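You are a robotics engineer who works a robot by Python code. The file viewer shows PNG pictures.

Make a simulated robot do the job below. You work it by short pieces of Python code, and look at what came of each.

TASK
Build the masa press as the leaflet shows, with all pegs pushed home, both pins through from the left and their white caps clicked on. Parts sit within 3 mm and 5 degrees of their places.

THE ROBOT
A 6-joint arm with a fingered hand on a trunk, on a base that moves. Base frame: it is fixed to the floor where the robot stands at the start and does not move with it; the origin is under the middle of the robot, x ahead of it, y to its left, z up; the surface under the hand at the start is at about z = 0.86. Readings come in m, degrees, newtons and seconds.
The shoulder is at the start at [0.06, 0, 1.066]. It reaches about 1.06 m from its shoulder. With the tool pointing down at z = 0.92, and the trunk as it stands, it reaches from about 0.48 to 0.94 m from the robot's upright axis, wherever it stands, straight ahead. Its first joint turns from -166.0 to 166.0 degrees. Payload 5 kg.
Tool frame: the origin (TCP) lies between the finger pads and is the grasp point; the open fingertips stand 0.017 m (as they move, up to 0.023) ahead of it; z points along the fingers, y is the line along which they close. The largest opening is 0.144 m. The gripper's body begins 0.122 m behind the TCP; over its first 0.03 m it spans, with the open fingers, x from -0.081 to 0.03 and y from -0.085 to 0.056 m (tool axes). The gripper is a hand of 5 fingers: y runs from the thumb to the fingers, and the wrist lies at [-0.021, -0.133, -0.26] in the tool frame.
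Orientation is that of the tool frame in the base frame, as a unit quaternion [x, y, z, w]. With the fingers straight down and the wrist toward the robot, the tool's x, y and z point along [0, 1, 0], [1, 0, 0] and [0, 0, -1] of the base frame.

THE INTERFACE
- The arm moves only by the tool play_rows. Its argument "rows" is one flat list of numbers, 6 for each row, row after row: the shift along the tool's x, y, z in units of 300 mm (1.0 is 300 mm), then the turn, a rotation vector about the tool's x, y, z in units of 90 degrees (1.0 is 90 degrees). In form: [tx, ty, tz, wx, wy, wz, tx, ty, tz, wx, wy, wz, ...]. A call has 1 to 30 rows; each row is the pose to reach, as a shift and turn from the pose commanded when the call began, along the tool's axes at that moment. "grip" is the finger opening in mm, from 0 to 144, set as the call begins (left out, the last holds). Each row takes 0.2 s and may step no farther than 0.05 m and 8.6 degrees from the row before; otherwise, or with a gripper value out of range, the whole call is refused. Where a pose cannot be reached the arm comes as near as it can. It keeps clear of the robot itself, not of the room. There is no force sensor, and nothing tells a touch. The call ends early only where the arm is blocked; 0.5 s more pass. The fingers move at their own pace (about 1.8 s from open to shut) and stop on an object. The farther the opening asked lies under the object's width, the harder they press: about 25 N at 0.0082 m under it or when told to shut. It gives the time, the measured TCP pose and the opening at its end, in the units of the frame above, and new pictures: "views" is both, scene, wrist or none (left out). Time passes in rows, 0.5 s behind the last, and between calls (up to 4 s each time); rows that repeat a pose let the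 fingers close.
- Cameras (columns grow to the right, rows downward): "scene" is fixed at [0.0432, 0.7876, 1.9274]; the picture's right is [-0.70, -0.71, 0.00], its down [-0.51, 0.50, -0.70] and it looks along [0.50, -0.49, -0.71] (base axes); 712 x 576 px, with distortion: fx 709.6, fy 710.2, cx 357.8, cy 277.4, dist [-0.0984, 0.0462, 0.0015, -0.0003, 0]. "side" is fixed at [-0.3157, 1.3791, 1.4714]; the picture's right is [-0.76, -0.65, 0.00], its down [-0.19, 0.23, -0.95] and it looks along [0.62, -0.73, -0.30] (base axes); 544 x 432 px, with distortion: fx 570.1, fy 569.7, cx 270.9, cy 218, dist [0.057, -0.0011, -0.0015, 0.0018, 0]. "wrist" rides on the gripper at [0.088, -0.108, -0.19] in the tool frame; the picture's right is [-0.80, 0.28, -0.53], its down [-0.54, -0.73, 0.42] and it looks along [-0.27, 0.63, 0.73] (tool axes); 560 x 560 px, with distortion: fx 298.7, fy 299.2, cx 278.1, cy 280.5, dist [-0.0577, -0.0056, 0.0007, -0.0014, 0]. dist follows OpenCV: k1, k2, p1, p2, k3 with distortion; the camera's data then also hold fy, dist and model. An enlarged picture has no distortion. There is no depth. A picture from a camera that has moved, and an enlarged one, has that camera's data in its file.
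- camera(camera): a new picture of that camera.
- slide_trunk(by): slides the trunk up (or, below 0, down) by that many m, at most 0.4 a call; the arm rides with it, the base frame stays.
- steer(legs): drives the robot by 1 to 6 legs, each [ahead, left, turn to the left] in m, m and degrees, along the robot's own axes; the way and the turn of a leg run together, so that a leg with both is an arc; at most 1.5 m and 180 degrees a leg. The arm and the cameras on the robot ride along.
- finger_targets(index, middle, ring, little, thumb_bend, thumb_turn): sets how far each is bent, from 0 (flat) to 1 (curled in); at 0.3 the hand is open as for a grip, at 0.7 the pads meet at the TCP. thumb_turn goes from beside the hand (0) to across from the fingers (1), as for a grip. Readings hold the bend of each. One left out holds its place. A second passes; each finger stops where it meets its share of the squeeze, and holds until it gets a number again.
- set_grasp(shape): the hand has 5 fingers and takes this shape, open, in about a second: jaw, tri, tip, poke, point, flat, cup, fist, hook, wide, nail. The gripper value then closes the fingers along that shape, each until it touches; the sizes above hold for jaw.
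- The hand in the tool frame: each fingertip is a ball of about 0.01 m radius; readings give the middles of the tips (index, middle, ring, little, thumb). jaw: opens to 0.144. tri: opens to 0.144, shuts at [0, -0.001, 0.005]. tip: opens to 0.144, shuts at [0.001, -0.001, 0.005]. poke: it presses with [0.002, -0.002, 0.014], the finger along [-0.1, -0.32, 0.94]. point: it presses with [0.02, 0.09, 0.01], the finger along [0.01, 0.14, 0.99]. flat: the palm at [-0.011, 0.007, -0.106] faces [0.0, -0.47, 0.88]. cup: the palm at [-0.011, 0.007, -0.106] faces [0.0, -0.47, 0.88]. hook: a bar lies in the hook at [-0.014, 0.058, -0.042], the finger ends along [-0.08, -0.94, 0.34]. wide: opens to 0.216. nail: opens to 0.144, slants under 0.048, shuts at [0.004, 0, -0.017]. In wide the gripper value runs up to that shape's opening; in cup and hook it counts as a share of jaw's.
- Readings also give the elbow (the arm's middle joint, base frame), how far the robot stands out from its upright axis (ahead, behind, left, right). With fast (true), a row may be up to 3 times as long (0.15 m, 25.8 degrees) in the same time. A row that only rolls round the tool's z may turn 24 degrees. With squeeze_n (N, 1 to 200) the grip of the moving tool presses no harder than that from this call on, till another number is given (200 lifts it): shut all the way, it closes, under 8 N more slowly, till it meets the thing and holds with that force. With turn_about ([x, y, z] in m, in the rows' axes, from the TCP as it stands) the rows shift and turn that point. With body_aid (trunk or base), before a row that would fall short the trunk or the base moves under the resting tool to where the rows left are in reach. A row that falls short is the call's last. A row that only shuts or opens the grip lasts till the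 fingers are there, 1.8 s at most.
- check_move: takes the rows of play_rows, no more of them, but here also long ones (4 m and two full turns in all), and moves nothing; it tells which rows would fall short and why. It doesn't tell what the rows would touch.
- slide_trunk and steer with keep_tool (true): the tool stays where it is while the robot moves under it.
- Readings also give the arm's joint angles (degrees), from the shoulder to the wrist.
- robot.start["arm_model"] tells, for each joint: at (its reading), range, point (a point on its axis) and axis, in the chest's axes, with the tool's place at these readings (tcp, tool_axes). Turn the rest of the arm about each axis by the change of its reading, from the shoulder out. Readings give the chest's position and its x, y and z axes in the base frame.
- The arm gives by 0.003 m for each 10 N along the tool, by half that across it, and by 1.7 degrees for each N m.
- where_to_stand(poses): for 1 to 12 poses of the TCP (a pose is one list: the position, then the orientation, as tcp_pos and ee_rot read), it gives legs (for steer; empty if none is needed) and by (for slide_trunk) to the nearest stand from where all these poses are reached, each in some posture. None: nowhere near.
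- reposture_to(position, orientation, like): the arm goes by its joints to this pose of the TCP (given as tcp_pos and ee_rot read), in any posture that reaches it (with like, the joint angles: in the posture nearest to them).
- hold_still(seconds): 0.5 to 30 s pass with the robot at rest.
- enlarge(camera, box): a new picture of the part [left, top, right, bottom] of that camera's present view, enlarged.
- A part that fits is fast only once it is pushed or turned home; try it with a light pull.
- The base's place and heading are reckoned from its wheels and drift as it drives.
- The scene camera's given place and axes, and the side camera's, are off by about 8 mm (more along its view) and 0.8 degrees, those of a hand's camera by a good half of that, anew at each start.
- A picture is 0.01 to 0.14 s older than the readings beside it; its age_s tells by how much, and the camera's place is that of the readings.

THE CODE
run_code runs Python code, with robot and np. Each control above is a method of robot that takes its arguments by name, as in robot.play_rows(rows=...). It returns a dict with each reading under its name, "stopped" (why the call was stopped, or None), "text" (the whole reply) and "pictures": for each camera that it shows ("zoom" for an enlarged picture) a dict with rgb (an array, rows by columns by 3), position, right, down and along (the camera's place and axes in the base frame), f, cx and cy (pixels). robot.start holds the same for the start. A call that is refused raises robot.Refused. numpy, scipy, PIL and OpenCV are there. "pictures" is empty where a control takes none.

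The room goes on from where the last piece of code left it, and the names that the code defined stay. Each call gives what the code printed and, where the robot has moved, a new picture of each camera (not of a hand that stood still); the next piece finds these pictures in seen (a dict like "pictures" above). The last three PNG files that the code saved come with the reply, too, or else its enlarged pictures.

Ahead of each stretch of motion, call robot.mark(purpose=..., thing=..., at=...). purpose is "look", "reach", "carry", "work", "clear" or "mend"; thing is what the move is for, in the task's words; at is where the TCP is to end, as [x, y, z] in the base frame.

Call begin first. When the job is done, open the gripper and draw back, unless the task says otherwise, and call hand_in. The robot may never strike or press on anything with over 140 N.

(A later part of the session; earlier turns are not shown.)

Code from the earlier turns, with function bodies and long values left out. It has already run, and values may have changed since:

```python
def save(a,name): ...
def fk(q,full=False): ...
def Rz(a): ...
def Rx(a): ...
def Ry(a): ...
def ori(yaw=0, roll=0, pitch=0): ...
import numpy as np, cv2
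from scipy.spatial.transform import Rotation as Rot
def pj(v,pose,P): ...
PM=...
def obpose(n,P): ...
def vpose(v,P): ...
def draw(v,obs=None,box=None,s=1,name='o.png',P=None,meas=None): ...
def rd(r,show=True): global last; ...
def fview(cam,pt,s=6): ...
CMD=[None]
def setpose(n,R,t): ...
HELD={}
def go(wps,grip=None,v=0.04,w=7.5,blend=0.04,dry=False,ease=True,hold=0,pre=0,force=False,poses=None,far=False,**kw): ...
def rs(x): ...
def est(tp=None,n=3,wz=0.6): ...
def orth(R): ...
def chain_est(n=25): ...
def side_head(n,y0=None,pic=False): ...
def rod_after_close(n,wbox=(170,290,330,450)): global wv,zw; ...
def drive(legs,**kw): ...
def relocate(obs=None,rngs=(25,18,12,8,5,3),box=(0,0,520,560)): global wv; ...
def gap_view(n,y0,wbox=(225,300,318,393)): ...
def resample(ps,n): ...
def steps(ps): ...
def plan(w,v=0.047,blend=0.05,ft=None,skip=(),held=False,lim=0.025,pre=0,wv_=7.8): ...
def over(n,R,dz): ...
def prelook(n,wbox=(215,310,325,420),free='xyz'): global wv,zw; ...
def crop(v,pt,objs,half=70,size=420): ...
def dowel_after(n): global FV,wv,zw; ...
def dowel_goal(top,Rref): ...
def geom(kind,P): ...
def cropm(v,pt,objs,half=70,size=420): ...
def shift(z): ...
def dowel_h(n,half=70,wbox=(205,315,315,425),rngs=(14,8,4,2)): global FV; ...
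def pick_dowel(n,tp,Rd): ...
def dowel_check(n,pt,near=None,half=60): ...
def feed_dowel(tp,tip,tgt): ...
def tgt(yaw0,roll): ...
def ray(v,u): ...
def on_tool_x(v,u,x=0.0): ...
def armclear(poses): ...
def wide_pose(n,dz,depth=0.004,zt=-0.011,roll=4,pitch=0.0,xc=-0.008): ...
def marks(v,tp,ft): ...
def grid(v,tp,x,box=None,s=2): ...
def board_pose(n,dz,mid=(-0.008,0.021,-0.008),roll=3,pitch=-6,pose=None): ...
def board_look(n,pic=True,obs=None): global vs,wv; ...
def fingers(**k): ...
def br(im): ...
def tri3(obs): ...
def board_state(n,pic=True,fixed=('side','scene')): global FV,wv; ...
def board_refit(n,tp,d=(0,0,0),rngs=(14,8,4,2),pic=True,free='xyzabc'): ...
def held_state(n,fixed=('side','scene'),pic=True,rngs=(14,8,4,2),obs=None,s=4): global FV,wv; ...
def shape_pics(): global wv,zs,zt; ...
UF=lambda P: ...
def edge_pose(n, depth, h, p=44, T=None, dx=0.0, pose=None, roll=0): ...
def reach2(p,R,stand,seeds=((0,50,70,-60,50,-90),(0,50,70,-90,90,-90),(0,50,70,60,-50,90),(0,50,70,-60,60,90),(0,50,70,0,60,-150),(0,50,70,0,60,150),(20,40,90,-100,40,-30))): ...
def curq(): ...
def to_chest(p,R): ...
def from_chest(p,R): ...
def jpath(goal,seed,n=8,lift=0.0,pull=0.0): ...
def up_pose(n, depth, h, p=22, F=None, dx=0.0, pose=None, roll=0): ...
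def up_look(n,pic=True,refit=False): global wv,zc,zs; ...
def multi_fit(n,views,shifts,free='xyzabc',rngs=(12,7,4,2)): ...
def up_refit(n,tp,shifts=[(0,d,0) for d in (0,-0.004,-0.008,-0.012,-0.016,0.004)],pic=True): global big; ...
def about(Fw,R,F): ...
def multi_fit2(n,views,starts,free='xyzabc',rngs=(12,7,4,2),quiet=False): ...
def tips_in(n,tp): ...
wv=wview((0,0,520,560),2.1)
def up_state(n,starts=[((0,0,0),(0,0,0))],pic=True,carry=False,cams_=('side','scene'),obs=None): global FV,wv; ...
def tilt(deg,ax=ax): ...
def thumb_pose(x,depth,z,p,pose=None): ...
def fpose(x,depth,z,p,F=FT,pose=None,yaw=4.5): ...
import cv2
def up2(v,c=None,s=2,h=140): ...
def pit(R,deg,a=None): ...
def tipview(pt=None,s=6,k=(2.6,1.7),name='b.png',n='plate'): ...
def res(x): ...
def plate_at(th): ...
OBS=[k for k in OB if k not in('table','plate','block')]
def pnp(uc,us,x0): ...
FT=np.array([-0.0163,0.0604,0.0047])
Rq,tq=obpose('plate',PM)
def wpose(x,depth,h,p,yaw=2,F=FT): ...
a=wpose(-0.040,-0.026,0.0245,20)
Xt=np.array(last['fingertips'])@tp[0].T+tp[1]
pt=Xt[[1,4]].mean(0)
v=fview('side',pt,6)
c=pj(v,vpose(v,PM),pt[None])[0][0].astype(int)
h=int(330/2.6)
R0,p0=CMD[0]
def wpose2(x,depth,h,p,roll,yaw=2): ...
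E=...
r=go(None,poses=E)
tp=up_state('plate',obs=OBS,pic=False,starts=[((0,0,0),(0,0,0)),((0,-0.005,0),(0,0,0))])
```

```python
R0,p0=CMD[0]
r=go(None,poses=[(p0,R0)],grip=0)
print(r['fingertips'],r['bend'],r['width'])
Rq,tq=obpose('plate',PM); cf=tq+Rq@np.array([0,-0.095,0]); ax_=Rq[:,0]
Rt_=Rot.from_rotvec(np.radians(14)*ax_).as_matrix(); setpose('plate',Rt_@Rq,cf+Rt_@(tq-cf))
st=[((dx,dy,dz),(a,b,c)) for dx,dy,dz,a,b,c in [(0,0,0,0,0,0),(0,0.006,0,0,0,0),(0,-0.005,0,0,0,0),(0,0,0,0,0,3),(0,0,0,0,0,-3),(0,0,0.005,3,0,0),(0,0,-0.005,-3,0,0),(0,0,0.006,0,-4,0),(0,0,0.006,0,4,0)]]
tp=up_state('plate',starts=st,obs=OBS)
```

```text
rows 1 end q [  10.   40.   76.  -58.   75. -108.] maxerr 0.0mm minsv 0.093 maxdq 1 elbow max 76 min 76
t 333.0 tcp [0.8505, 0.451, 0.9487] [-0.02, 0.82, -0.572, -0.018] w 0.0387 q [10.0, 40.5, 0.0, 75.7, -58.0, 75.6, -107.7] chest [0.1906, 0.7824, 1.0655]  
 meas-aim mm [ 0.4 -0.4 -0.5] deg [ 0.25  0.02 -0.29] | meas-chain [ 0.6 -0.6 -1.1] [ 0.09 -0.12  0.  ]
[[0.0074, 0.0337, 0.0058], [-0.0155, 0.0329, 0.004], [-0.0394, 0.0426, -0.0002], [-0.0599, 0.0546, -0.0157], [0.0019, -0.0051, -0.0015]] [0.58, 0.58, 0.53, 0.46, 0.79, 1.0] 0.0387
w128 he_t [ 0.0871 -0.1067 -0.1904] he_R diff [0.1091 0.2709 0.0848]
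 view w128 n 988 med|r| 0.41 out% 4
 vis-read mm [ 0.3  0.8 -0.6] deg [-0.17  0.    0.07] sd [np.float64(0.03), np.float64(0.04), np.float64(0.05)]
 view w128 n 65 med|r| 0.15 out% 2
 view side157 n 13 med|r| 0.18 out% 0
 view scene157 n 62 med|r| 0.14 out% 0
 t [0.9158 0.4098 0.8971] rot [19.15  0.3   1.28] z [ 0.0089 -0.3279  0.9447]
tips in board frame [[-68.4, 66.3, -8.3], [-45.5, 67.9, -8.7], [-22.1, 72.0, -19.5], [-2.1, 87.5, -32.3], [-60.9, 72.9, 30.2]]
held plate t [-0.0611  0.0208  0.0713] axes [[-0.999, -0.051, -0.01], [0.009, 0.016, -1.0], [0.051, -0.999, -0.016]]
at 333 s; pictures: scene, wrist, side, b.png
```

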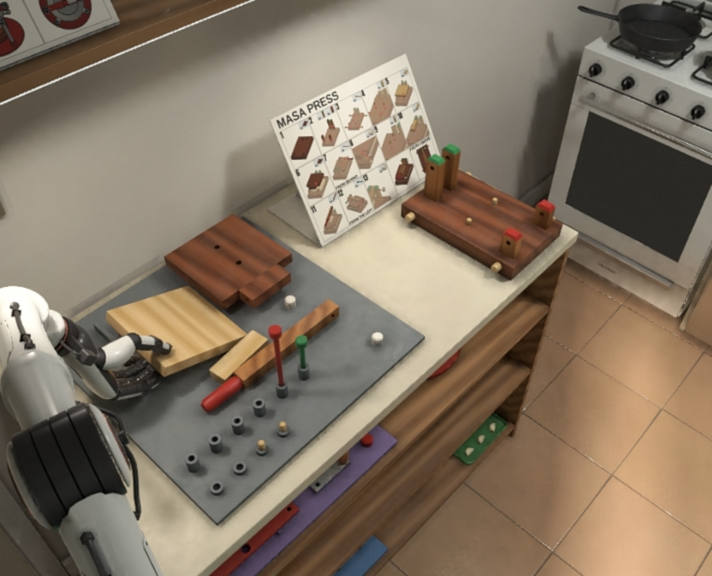

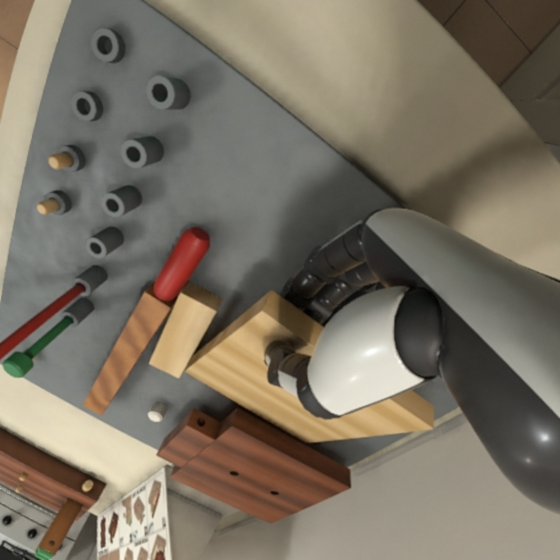

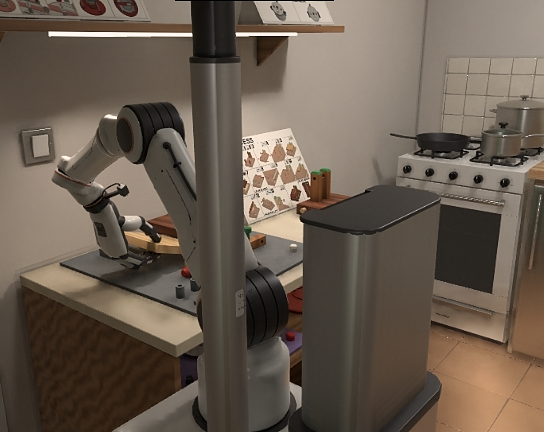

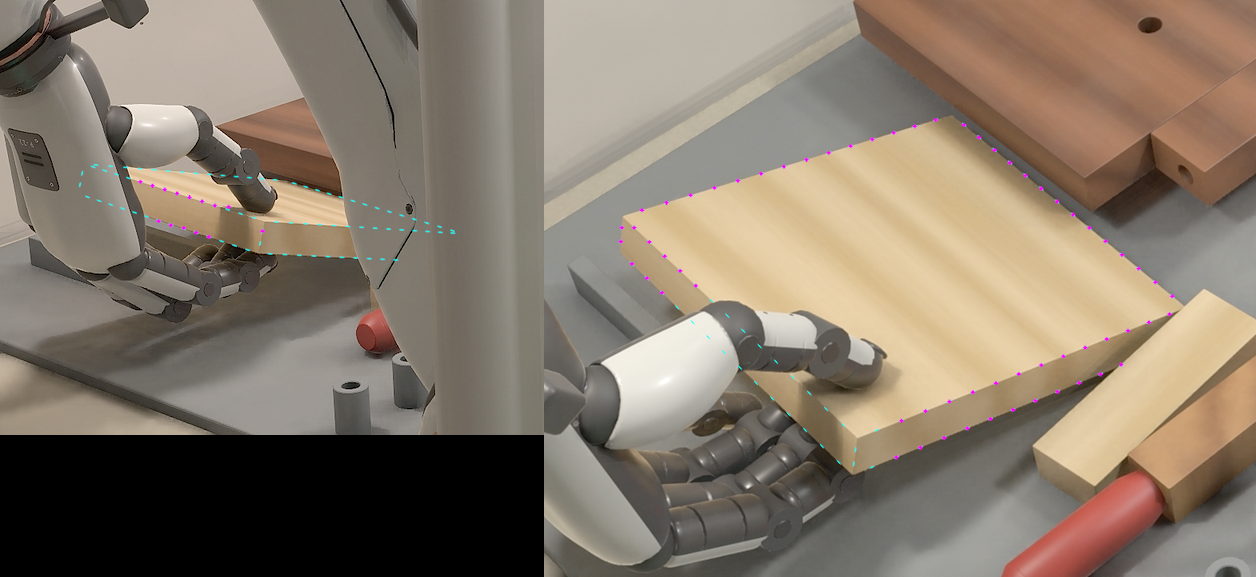

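```python
CMD[0]=est(tp); R0,p0=CMD[0]
goal=p0+np.array([0.0,0.014,0.022])
robot.mark(purpose='carry',thing='light plate',at=[float(x) for x in goal])
E=[(p0+np.array([0,a,b]),R0) for a,b in [(0.003,0.001),(0.007,0.005),(0.011,0.012),(0.0135,0.019),(0.014,0.022)]]
r=go(None,poses=E)
print(r['fingertips'],r['bend'],r['width'])
def held_starts(n,tp_,rots):
    R=tp_[0]@HELD['R']; t=tp_[0]@HELD['t']+tp_[1]; setpose(n,R,t)
    g=tp_[1]+tp_[0]@np.array([-0.003,0.014,0.002]); out=[]
    for rv in rots:
        Q=Rot.from_rotvec(R@np.radians(rv)); out.append((tuple(g+Q.apply(t-g)-t),tuple(np.degrees(Q.as_rotvec()))))
    return out
st=held_starts('plate',CMD[0],[(0,0,0),(3,0,0),(7,0,0),(3,3,0),(0,4,0),(2,7,0),(5,3,-3),(5,3,3),(0,0,3)])
tp=up_state('plate',starts=st,obs=OBS)
def corners(n='plate',h=0.0214):
    Rq,tq=obpose(n,PM); C=np.array([[a*0.095,b*0.095,0] for a in(-1,1) for b in(-1,1)])@Rq.T+tq; print('corners FF,FN,BF,BN',C.round(4).tolist()); return C
corners()
```

```text
est-vis mm [-0.5 -0.2  0.4] deg [0.01 0.05 0.02]
rows 5 end q [   9.   39.   76.  -58.   78. -109.] maxerr 0.0mm minsv 0.092 maxdq 1 elbow max 76 min 76
t 334.4 tcp [0.8507, 0.4653, 0.9725] [-0.02, 0.82, -0.571, -0.02] w 0.0349 q [8.8, 38.8, 0.0, 75.0, -58.2, 79.0, -109.8] chest [0.1907, 0.7823, 1.0655]  
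 meas-aim mm [ 0.1 -0.4  2. ] deg [ 0.25  0.13 -0.22] | meas-chain [0.6 0.  0.7] [ 0.16  0.07 -0.12]
[[0.0094, 0.0327, 0.005], [-0.0149, 0.032, 0.005], [-0.0383, 0.0329, 0.0003], [-0.0599, 0.0546, -0.0157], [0.0022, -0.0065, 0.0003]] [0.58, 0.58, 0.58, 0.46, 0.65, 1.0] 0.0349
w129 he_t [ 0.087  -0.1078 -0.1886] he_R diff [-0.058   0.0949  0.0305]
 view w129 n 1028 med|r| 0.43 out% 3
 vis-read mm [ 0.6  0.3 -1.1] deg [-0.04 -0.01  0.21] sd [np.float64(0.03), np.float64(0.04), np.float64(0.05)]
 view w129 n 57 med|r| 0.12 out% 0
 view side158 n 5 med|r| 1.02 out% 0
 view scene158 n 62 med|r| 0.11 out% 0
 t [0.9123 0.4241 0.9115] rot [24.65  3.53 -0.89] z [ 0.0564 -0.4173  0.907 ]
tips in board frame [[-69.7, 66.2, -8.4], [-45.4, 67.1, -7.9], [-22.1, 72.5, -9.3], [-1.2, 87.5, -32.4], [-62.4, 74.2, 30.2]]
held plate t [-0.0579  0.0291  0.074 ] axes [[-0.999, -0.005, 0.034], [-0.033, -0.078, -0.996], [0.007, -0.997, 0.078]]
corners FF,FN,BF,BN [[0.8148, 0.3379, 0.8779], [0.8201, 0.5106, 0.957], [1.0044, 0.3375, 0.8659], [1.0098, 0.5102, 0.945]]
at 334 s; pictures: scene, wrist, side, b.png
```

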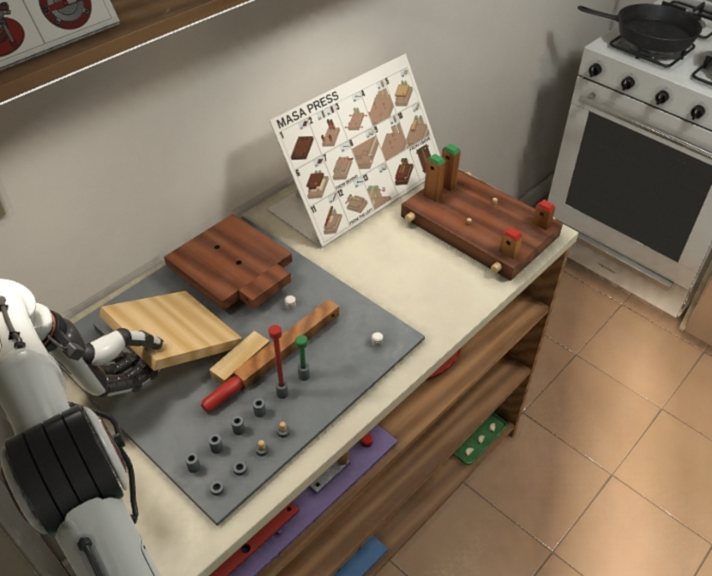

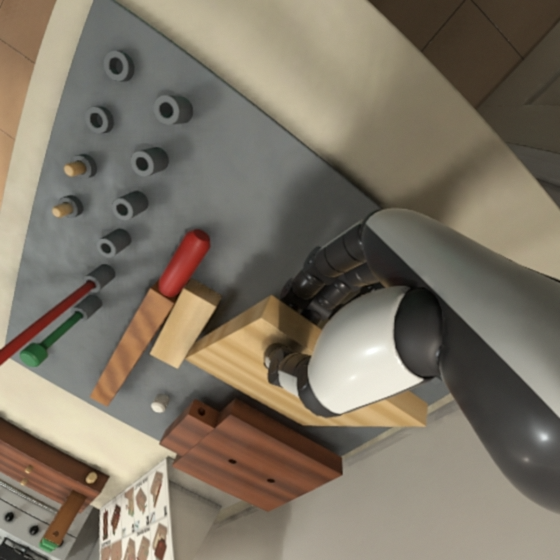

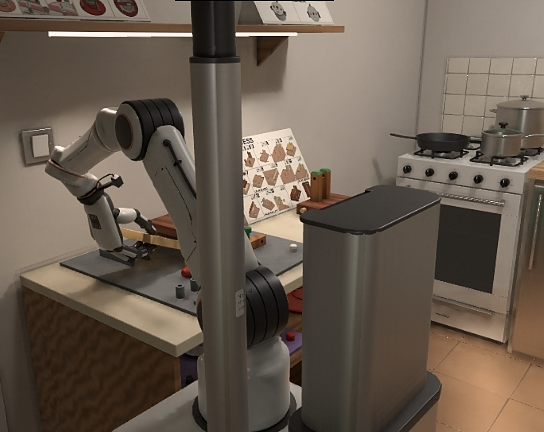

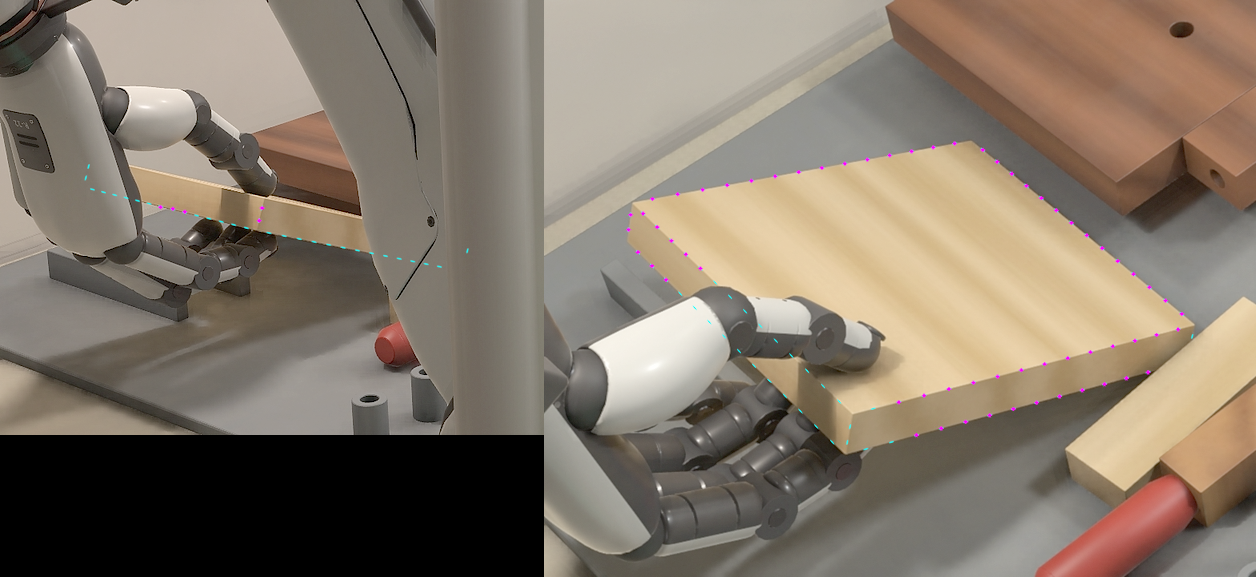

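```python
CMD[0]=est(tp); R0,p0=CMD[0]
G=np.array([-0.003,0.014,0.002]); G0=p0+R0@G; axh=Rz(2)@np.array([1.0,0,0])
E=[(G0+np.array([0,0.002*u,0.012*u])-pit(R0,14*u,axh)@G,pit(R0,14*u,axh)) for u in (0.1,0.3,0.55,0.8,0.95,1.0)]
r=go(None,poses=E)
print(r['fingertips'],r['bend'],r['width'])
st=held_starts('plate',CMD[0],[(0,0,0),(3,0,0),(6,0,0),(9,2,0),(12,3,0),(15,4,0),(17,0,0),(6,4,0),(9,6,0),(9,3,-3),(9,3,3)])
tp=up_state('plate',starts=st,obs=OBS); corners()
```

```text
est-vis mm [-0.3  0.  -0.5] deg [-0.12 -0.04 -0.01]
rows 6 end q [  4.  40.  80. -75.  81. -96.] maxerr 0.0mm minsv 0.093 maxdq 4 elbow max 80 min 76
t 336.7 tcp [0.8491, 0.4706, 0.9843] [-0.018, 0.746, -0.665, -0.021] w 0.0349 q [4.4, 40.0, 0.0, 79.2, -74.3, 80.9, -97.1] chest [0.1907, 0.7824, 1.0655]  
 meas-aim mm [-1.9 -0.6  1.1] deg [ 0.43  0.18 -0.09] | meas-chain [-1.  -0.2  0.2] [ 0.4   0.2  -0.02]
[[0.0085, 0.031, 0.0048], [-0.0151, 0.0323, 0.0048], [-0.0389, 0.0334, -0.0008], [-0.0599, 0.0546, -0.0157], [0.0014, -0.0083, 0.0]] [0.59, 0.58, 0.57, 0.46, 0.65, 1.0] 0.0349
w130 he_t [ 0.0862 -0.1086 -0.1898] he_R diff [0.039  0.2608 0.0865]
Traceback (most recent call last):
  File "code11", line 18, in fit
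    B=[(v,n,m) for v,obs in VO for n,m in measure(v,obs,P,rng*v.get('rs',1)).items()]
                                          ~~~~~~~^^^^^^^^^^^^^^^^^^^^^^^^^^^
  File "code49", line 16, in measure
    C=collect(v,[n for n in obs if n not in colobs],P)
  File "code10", line 180, in collect
    pose=vpose(v,P); out={}; GG={n:(geom(OB[n]['kind'],P),)+obpose(n,P) for n in set(obs)|set(occl if occl is not None else v.get('occl',OB))}
                                    ~~~~^^^^^^^^^^^^^^^^^
  File "code107", line 5, in geom
    g=G(); L,r,c=P['dwL'],P['dwr'],P['dch']
TypeError: 'numpy.ndarray' object is not callable
at 337 s; pictures: scene, wrist, side, 1746_zoom.png, 1747_zoom.png, 1748_zoom.png
```

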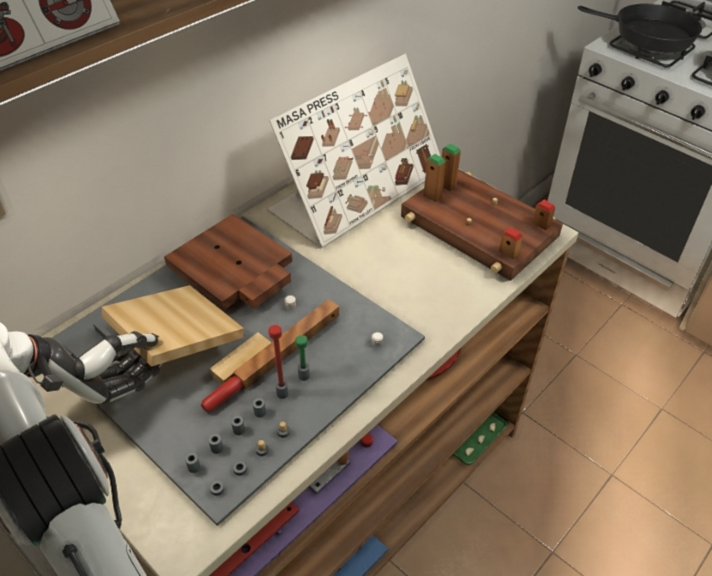

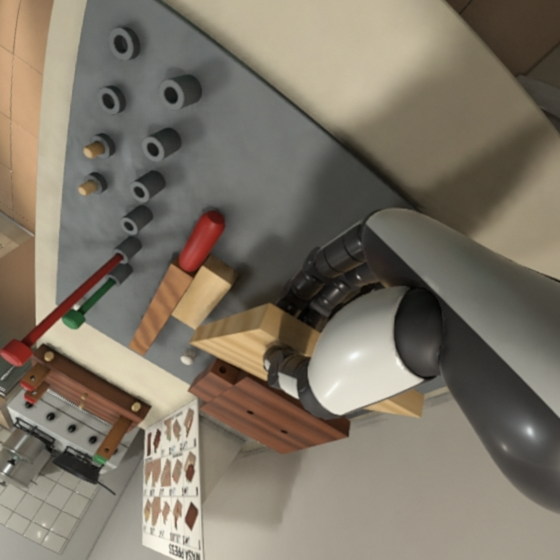

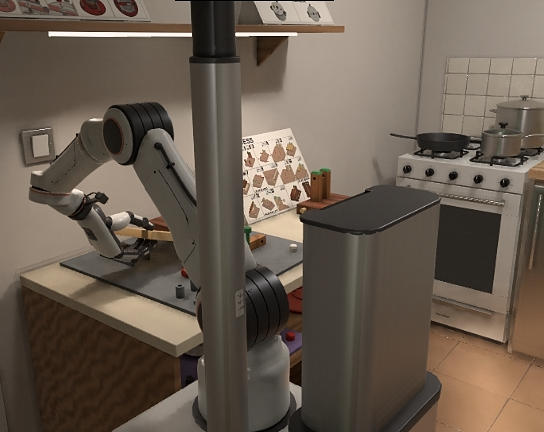

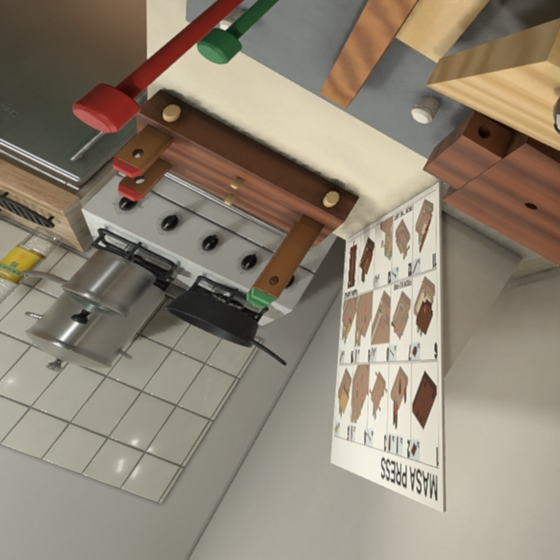

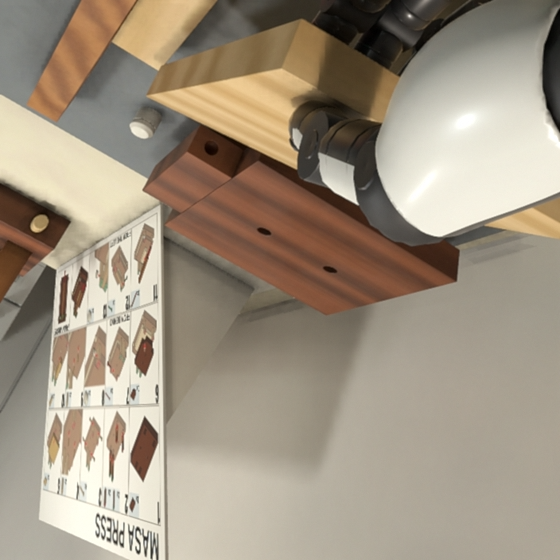

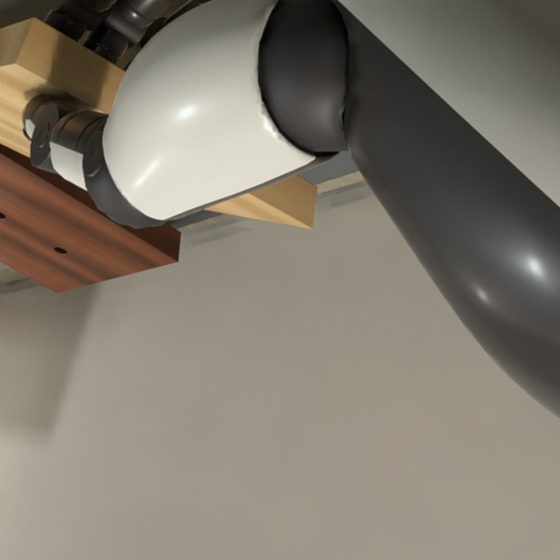

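```python
GP=np.array([-0.003,0.014,0.002])
cands=[k for k in object.__subclasses__() if k.__name__=='G']; print(cands)
G=cands[-1]
import types
used=set()
def names(co):
    used.update(co.co_names)
    for k in co.co_consts:
        if isinstance(k,types.CodeType): names(k)
for k_,f_ in list(globals().items()):
    if isinstance(f_,types.FunctionType) and f_.__code__.co_filename.startswith('code'): names(f_.__code__)
RES=sorted(n_ for n_ in used if n_ in globals())
print([n_ for n_ in RES if not callable(globals()[n_])])
print([n_ for n_ in RES if callable(globals()[n_])])
tp=up_state('plate',starts=st,obs=OBS); corners()
```

```text
[<class 'G'>]
['A', 'C', 'CH', 'CMD', 'COL', 'DIMS', 'EP', 'EX', 'EY', 'EZ', 'FT', 'FV', 'GOOD', 'HELD', 'HE_R', 'HE_t', 'Image', 'JI', 'Ja', 'Jp', 'Jr', 'LOG', 'M0', 'NEAR', 'NS', 'NW', 'OB', 'PIN', 'PM', 'PRI', 'R0', 'RD', 'Rf', 'Rp', 'Rq', 'Rt0', 'S', 'ST', 'STC', 'SZ', 'TH', 'TIPS', 'VIEWS', 'axp', 'big', 'cf', 'cv2', 'ex', 'glob', 'json', 'last', 'np', 'obj', 'pt0', 'q0', 'robot', 'sw', 'tip', 'tl_', 'tp', 'tp_', 'tpl', 'tq', 'types', 'uc', 'us', 'used', 'vc_', 'vs', 'vs_', 'wv', 'x', 'zc', 'zs', 'zt', 'zw']
['G', 'Rb', 'Rot', 'Rx', 'Ry', 'Rz', 'Slerp', 'T4', 'Tr', '_ce', '_geom0', '_geom1', '_geom2', '_geom3', '_geom4', '_geom5', 'adj', 'align', 'armmask', 'blockres', 'board_refit', 'br', 'calS', 'camR', 'carry_update', 'chain_est', 'clear', 'close', 'collect', 'crop', 'cropm', 'curq', 'dot', 'dowel_after', 'draw', 'drawm', 'edge_find', 'est', 'fit', 'fk', 'from_chest', 'fview', 'geom', 'go', 'grid', 'hand_spheres', 'handcaps', 'handmask', 'hcat', 'hold', 'ik', 'inbase', 'ks', 'least_squares', 'locate', 'look', 'marks', 'measure', 'mosaic', 'multi_fit', 'multi_fit2', 'names', 'now', 'obpose', 'ori', 'orth', 'over', 'part_spheres', 'path',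 'pj', 'prelook', 'proj', 'ray', 'rd', 'rdpose', 'recal', 'relbase', 'rodcheck', 'rodfree', 'rodinfo', 'rodr', 'save', 'sdf', 'setpose', 'simq', 'six', 'standT', 'steps', 'tgt', 'tips_in', 'to_chest', 'tool_axis', 'toolpose', 'viewprior', 'vpose', 'wpose', 'wview', 'zoom']
w131 he_t [ 0.0862 -0.1086 -0.1898] he_R diff [0.039  0.2608 0.0865]
 view w131 n 1110 med|r| 0.43 out% 4
 vis-read mm [ 1.3  0.4 -0.8] deg [-0.13 -0.02  0.12] sd [np.float64(0.04), np.float64(0.04), np.float64(0.06)]
 view w131 n 46 med|r| 0.23 out% 0
 view side159 n 6 med|r| 0.6 out% 0
 view scene159 n 66 med|r| 0.14 out% 0
 t [0.9077 0.4199 0.9256] rot [18.97  7.83 -2.98] z [ 0.1252 -0.3274  0.9365]
tips in board frame [[-67.8, 64.7, -7.6], [-44.3, 66.1, -7.3], [-20.8, 73.1, -8.0], [1.0, 84.5, -30.6], [-64.3, 78.4, 30.0]]
held plate t [-0.0548  0.0431  0.0733] axes [[-0.995, 0.082, 0.057], [-0.073, -0.217, -0.973], [-0.067, -0.973, 0.222]]
corners FF,FN,BF,BN [[0.8067, 0.3329, 0.9087], [0.8206, 0.5124, 0.9696], [0.9947, 0.3275, 0.8817], [1.0086, 0.5069, 0.9425]]
at 337 s; pictures: b.png
```

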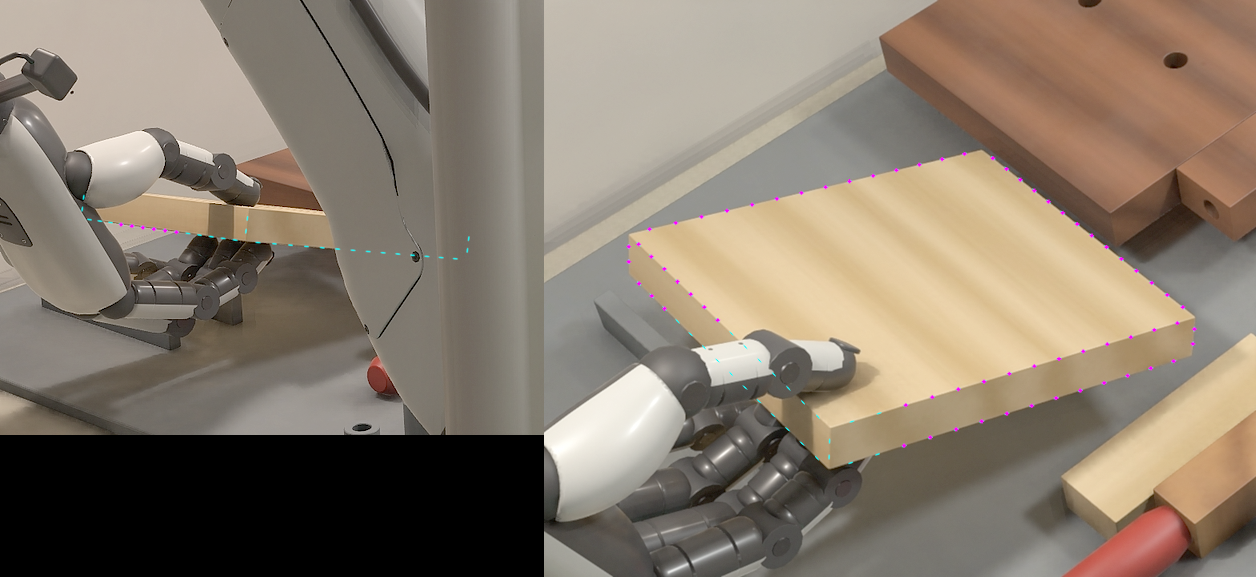

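```python
Rb_,tb_=obpose('base',PM); TOP=0.0404
def plate_goal(th,lift=0.0,dx=0,dy=0,yaw=0,roll=0,z0=TOP):
    # plate hinged about its far (right) bottom edge
    Rl=Rz(yaw)@Rx(th)@Ry(roll); tl=np.array([dx,-0.095+dy,z0+lift])-Rl@np.array([0,-0.095,0])
    return Rb_@Rl,tb_+Rb_@tl
def hand_for(pose,H=None):
    H=H or HELD; R=pose[0]@H['R'].T; return pose[1]-R@H['t'],R
cs={'hi':hand_for(plate_goal(38,0.07)),'t20':hand_for(plate_goal(20,0.0))}
for p in (25,45):
    R=Rz(2)@ori(90,0,-(90-p)); cs[f'p{p}']=(tb_+Rb_@np.array([-0.045,0.075,TOP+0.018])-R@np.array([-0.016,0.033,0.005]),R)
def arm_pts(p,R,stand,q):
    _,_,P,A_=fk(np.radians(q),True); B=Rz(stand[2]); return [B@np.array(x_)+np.array([stand[0],stand[1],stand[3]]) for x_ in P]+[p+R@np.array([-0.021,-0.133,-0.26])]
def segd(a,b,c,d):
    X=a+(b-a)*np.linspace(0,1,200)[:,None]; Y=c+(d-c)*np.linspace(0,1,30)[:,None]; return np.linalg.norm(X[:,None]-Y[None],axis=2).min()
cam_sc=np.array([0.0432,0.7876,1.9274]); cam_si=np.array([-0.3157,1.3791,1.4714]); tg=np.array([0.73,-0.29,0.93])
for y in (0.42,0.3,0.2,0.1,0.0):
    stn=(0.19 if y>0.25 else 0.16,y,-1.7,1.066); print(stn)
    for k,(p_,R_) in cs.items():
        o=reach2(p_,R_,stn,seeds=((0,50,54,-60,84,-112),(30,40,80,-60,60,-110)))
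        if o:
            P=arm_pts(p_,R_,stn,o[0][0]); print('  ',k,o[0],'elbow',P[2].round(2),'scene',round(min(segd(cam_sc,tg,P[i],P[i+1]) for i in range(1,6)),3),'side',round(min(segd(cam_si,tg,P[i],P[i+1]) for i in range(0,6)),3))
        else: print('  ',k,None)
```

```text
(0.19, 0.42, -1.7, 1.066)
   hi ((50, 35, 62, -32, 68, -157), 0.076) elbow [0.4  0.23 1.33] scene 0.008 side 0.024
   t20 ((44, 31, 94, -70, 32, -97), 0.058) elbow [0.4  0.26 1.35] scene 0.05 side 0.019
   p25 ((46, 38, 78, -40, 52, -138), 0.091) elbow [0.42 0.23 1.32] scene 0.039 side 0.018
   p45 ((51, 52, 49, -30, 87, -169), 0.058) elbow [0.43 0.18 1.25] scene 0.011 side 0.021
(0.19, 0.3, -1.7, 1.066)
   hi ((42, 19, 86, -35, 61, -143), 0.1) elbow [0.36 0.19 1.39] scene 0.045 side 0.088
   t20 ((34, 21, 111, -80, 38, -81), 0.067) elbow [0.38 0.2  1.38] scene 0.002 side 0.082
   p25 ((37, 25, 98, -45, 49, -122), 0.095) elbow [0.39 0.18 1.37] scene 0.016 side 0.082
   p45 ((44, 33, 79, -26, 72, -155), 0.094) elbow [0.41 0.14 1.34] scene 0.039 side 0.084
(0.16, 0.2, -1.7, 1.066)
   hi ((32, 13, 94, -41, 63, -131), 0.106) elbow [0.32 0.13 1.4 ] scene 0.108 side 0.165
   t20 ((22, 18, 115, -81, 47, -76), 0.083) elbow [0.35 0.14 1.39] scene 0.022 side 0.116
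   p25 ((26, 21, 104, -49, 53, -111), 0.101) elbow [0.36 0.12 1.38] scene 0.056 side 0.146
   p45 ((35, 26, 90, -26, 69, -144), 0.105) elbow [0.37 0.08 1.37] scene 0.096 side 0.16
(0.16, 0.1, -1.7, 1.066)
   hi ((21, 5, 103, -45, 66, -121), 0.114) elbow [0.28 0.07 1.42] scene 0.147 side 0.222
   t20 ((10, 14, 121, -80, 55, -72), 0.1) elbow [0.34 0.07 1.4 ] scene 0.027 side 0.114
   p25 ((16, 16, 112, -51, 57, -101), 0.108) elbow [0.35 0.06 1.4 ] scene 0.068 side 0.139
   p45 ((26, 19, 101, -26, 66, -133), 0.115) elbow [0.35 0.03 1.39] scene 0.095 side 0.177
(0.16, 0.0, -1.7, 1.066)
   hi ((9, 1, 109, -49, 72, -111), 0.121) elbow [ 0.26 -0.01  1.42] scene 0.148 side 0.266
   t20 ((-3, 12, 123, -77, 65, -69), 0.118) elbow [0.33 0.   1.4 ] scene 0.032 side 0.115
   p25 ((4, 13, 116, -52, 62, -92), 0.118) elbow [ 0.34 -0.01  1.4 ] scene 0.072 side 0.14
   p45 ((16, 13, 109, -27, 65, -122), 0.121) elbow [ 0.33 -0.04  1.4 ] scene 0.095 side 0.178
at 337 s; pictures: none, as the robot has not moved
```

```python
CMD[0]=est(tp); R0,p0=CMD[0]
Rc_=Rz(2)@pit(R0,-3,axh)
w=[(p0+np.array([0,0.008,0.055]),R0),(np.array([0.75,0.48,1.14]),Rc_)]
ps=plan(w,v=0.03,blend=0.03,held=True,lim=0.04)
print(armclear(ps))
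robot.mark(purpose='carry',thing='light plate',at=[0.75,0.48,1.14])
r=go(None,poses=ps)
print(r['fingertips'],r['bend'],r['width'])
st=held_starts('plate',CMD[0],[(0,0,0),(3,0,0),(6,2,0),(2,2,-3),(2,2,3)])
tp=up_state('plate',starts=st,obs=OBS); corners()
```

```text
est-vis mm [ 0.3  0.1 -0.1] deg [-0.16 -0.12 -0.02]
n 9 maxstep 27.0 0.7 | rows 9 end q [   7.   13.   94.  -71.   86. -113.] maxerr 0.0mm minsv 0.097 maxdq 4 elbow max 94 min 78
  [(10.9, 'lid', 'PART', 0), (25.4, 'rpin', 'PART', 8), (28.2, 'mat', 'PART', 0), (31.0, 'block', 'PART', 0), (38.4, 'table', 'PART', 0)]
{}
rows 9 end q [   7.   13.   94.  -71.   86. -113.] maxerr 0.0mm minsv 0.097 maxdq 4 elbow max 94 min 78
t 339.0 tcp [0.7432, 0.4664, 1.1426] [-0.032, 0.761, -0.647, -0.011] w 0.0349 q [7.0, 13.5, 0.0, 93.7, -71.1, 86.4, -112.9] chest [0.1886, 0.7822, 1.0655]  
 meas-aim mm [-2.5  0.4 -1.2] deg [ 0.02  0.26 -0.2 ] | meas-chain [-1.9  0.6 -1.9] [ 0.12  0.31 -0.11]
[[0.0087, 0.0326, 0.0052], [-0.0151, 0.0323, 0.0048], [-0.0389, 0.0334, -0.0008], [-0.0599, 0.0546, -0.0157], [0.0017, -0.008, -0.0004]] [0.58, 0.57, 0.57, 0.46, 0.65, 1.0] 0.0349
w132 he_t [ 0.0855 -0.1093 -0.1884] he_R diff [ 0.0658  0.031  -0.1019]
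 view w132 n 1071 med|r| 0.44 out% 4
 vis-read mm [ 1.2 -0.5  0.6] deg [-0.07  0.04  0.22] sd [np.float64(0.08), np.float64(0.06), np.float64(0.14)]
 view w132 n 48 med|r| 0.16 out% 2
 view side160 n 9 med|r| 0.64 out% 0
 view scene160 n 65 med|r| 0.17 out% 0
 t [0.8035 0.4174 1.0814] rot [22.38  7.73 -1.07] z [ 0.1275 -0.3808  0.9158]
tips in board frame [[-67.8, 64.1, -8.6], [-44.1, 66.3, -7.2], [-20.7, 73.2, -8.3], [0.8, 84.3, -31.3], [-63.9, 79.4, 29.9]]
held plate t [-0.0546  0.0435  0.0734] axes [[-0.996, 0.067, 0.059], [-0.073, -0.23, -0.97], [-0.052, -0.971, 0.234]]
corners FF,FN,BF,BN [[0.7052, 0.3288, 1.0583], [0.7136, 0.5045, 1.1302], [0.8935, 0.3303, 1.0327], [0.9018, 0.506, 1.1046]]
at 339 s; pictures: scene, wrist, side, b.png
```

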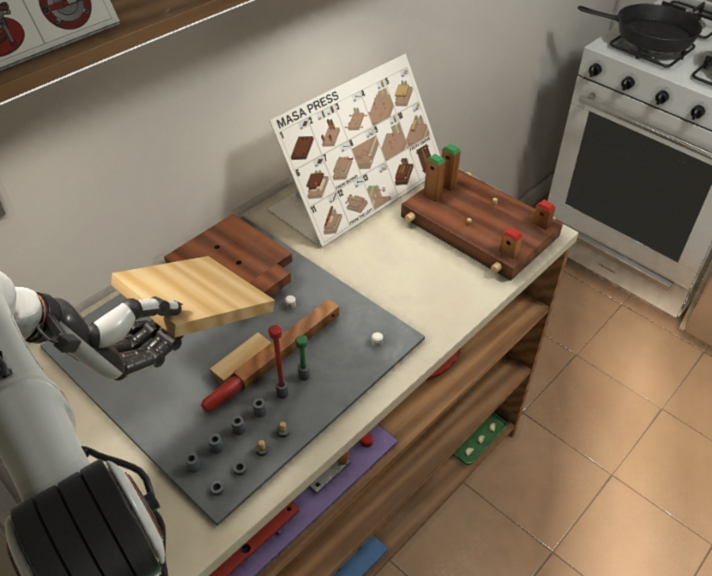

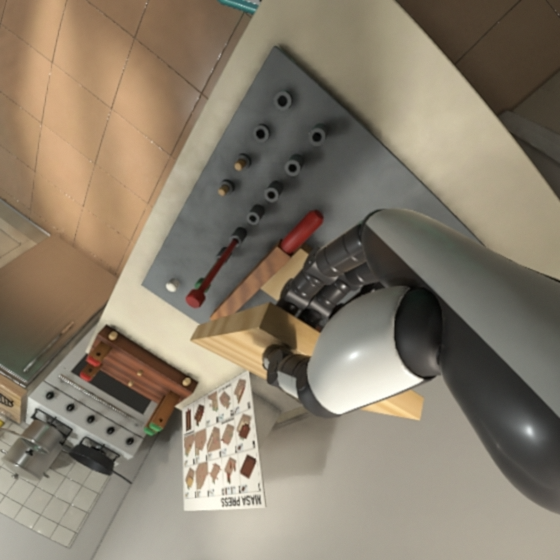

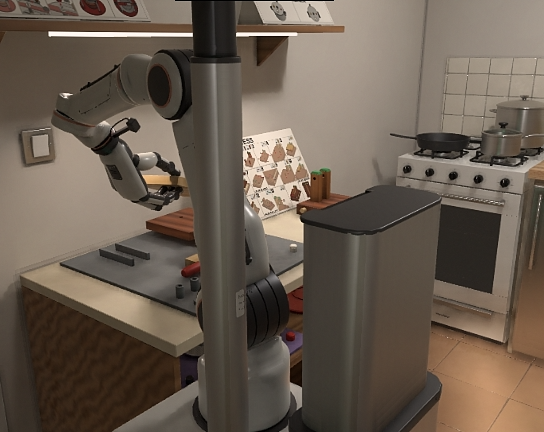

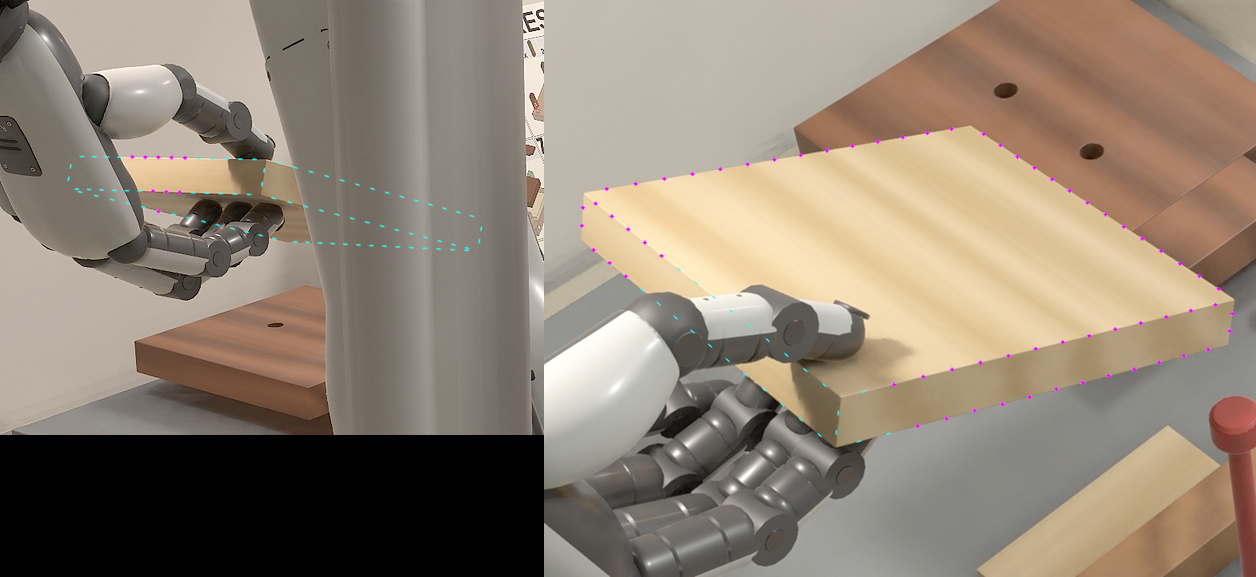

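```python
robot.mark(purpose='carry',thing='light plate',at=[0.725,-0.21,1.14])
H0=dict(HELD)
r=drive([[0.0,-0.68,0.0]])
print(r['fingertips'],r['bend'],r['width'])
tp=relocate(obs=[k for k in OBS])
print(tp[1])
st=held_starts('plate',tp,[(0,0,0),(3,0,0),(6,2,0),(2,2,-3),(2,2,3)])
tp=up_state('plate',starts=st,obs=OBS); corners()
```

```text
t 342.5 tcp [0.7195, -0.2083, 1.1438] [-0.028, 0.76, -0.649, -0.011] w 0.033 q [6.9, 13.5, 0.0, 93.8, -71.4, 86.2, -112.3] chest [0.1668, 0.1122, 1.0649]  
[0.1674, 0.1169, -1.9]
[[0.008, 0.0339, 0.006], [-0.0161, 0.0335, 0.0057], [-0.0388, 0.0341, 0.0006], [-0.0599, 0.0546, -0.0157], [0.0038, -0.0063, -0.0002]] [0.57, 0.57, 0.57, 0.46, 0.64, 1.0] 0.033
w133 he_t [ 0.0853 -0.1074 -0.1891] he_R diff [-0.0031  0.114   0.0427]
 view w133 n 325 med|r| 0.49 out% 5
 vis-read mm [13.   7.3  1.1] deg [0.21 0.22 0.89]
he [ 5.4 -3.1 -5.5] [-0.44  0.63 -0.4 ] rms mm [0.61 0.89 0.59] deg [0.08 0.09 0.08]
s4 [13.9  0.9 -4. ] [-0.03  0.01  1.16]
s5 [21.8  0.1 -3.6] [-0.    0.01  1.91]
[ 0.7488 -0.1874  1.1408]
w134 he_t [ 0.0853 -0.1074 -0.1891] he_R diff [-0.0031  0.114   0.0427]
 view w134 n 324 med|r| 0.49 out% 5
 vis-read mm [0.  0.  0.7] deg [0.24 0.23 0.  ] sd [np.float64(0.18), np.float64(0.2), np.float64(0.11)]
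 view w134 n 47 med|r| 0.47 out% 4
 view side161 n 48 med|r| 0.44 out% 0
 t [ 0.8061 -0.2532  1.0815] rot [21.73  6.49 -0.77] z [ 0.1078 -0.3702  0.9227]
tips in board frame [[-69.1, 67.2, -7.8], [-45.1, 69.3, -6.7], [-22.8, 75.7, -7.7], [-1.8, 88.6, -30.6], [-67.2, 82.4, 30.1]]
held plate t [-0.0564  0.0442  0.0774] axes [[-0.997, 0.047, 0.062], [-0.071, -0.219, -0.973], [-0.032, -0.975, 0.222]]
corners FF,FN,BF,BN [[0.7084, -0.3423, 1.0572], [0.7149, -0.1658, 1.1272], [0.8972, -0.3407, 1.0358], [0.9037, -0.1642, 1.1058]]
at 342 s; pictures: scene, wrist, side, b.png
```

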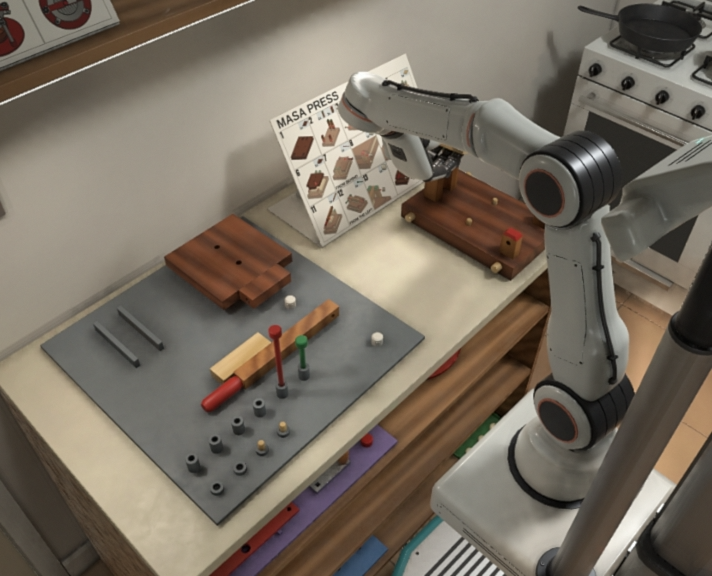

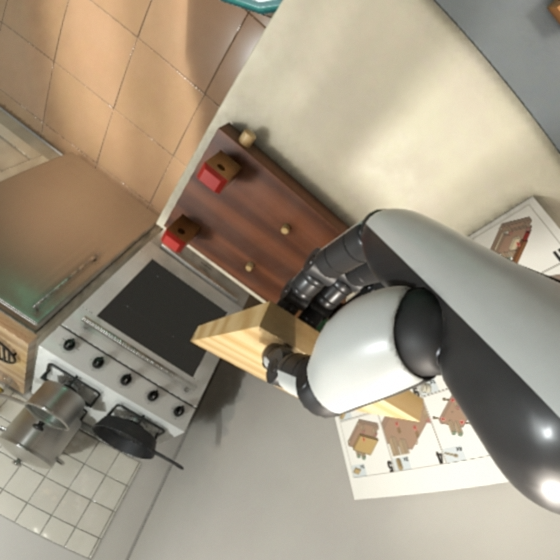

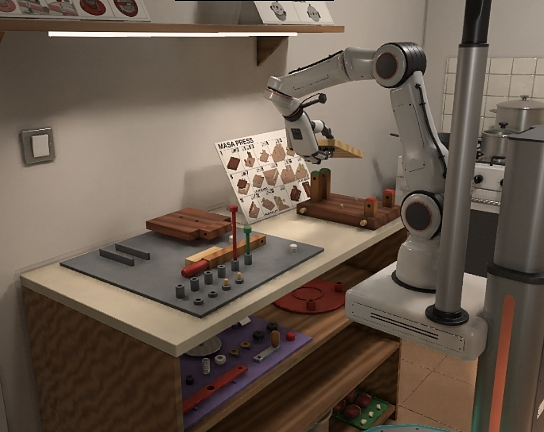

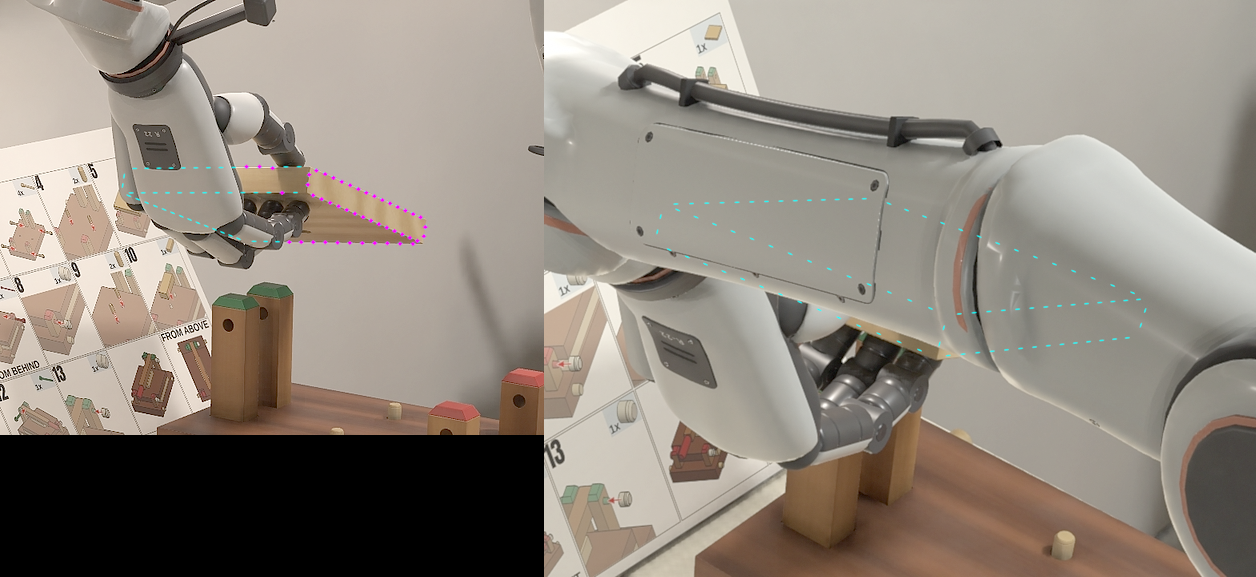

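```python
Rq,tq=obpose('plate',PM)
v=fview('side',tq,6)
im=br(v['rgb']).copy(); im2=im.copy()
for hx,hy,col in [(0,-0.05,(255,0,0)),(0,0.05,(255,0,0)),(0.05,0,(0,255,0)),(-0.05,0,(0,255,0))]:
    X=np.array([[hx+0.0065*np.cos(t_),hy+0.0065*np.sin(t_),0] for t_ in np.linspace(0,6.28,12)])@Rq.T+tq
    for u in pj(v,vpose(v,PM),X)[0]: im2[int(u[1]),int(u[0])]=col
f=lambda a:cv2.resize(np.ascontiguousarray(a[130:290,230:520]),None,fx=4.5,fy=4.5,interpolation=cv2.INTER_CUBIC)
save(np.vstack([f(im),f(im2)]),'b.png')
save(br(draw(wv,['plate','base','r1','r2','d1','d2'],name=None))[200:950,250:1000],'a.png')
```

```text
at 342 s; pictures: b.png, a.png
```

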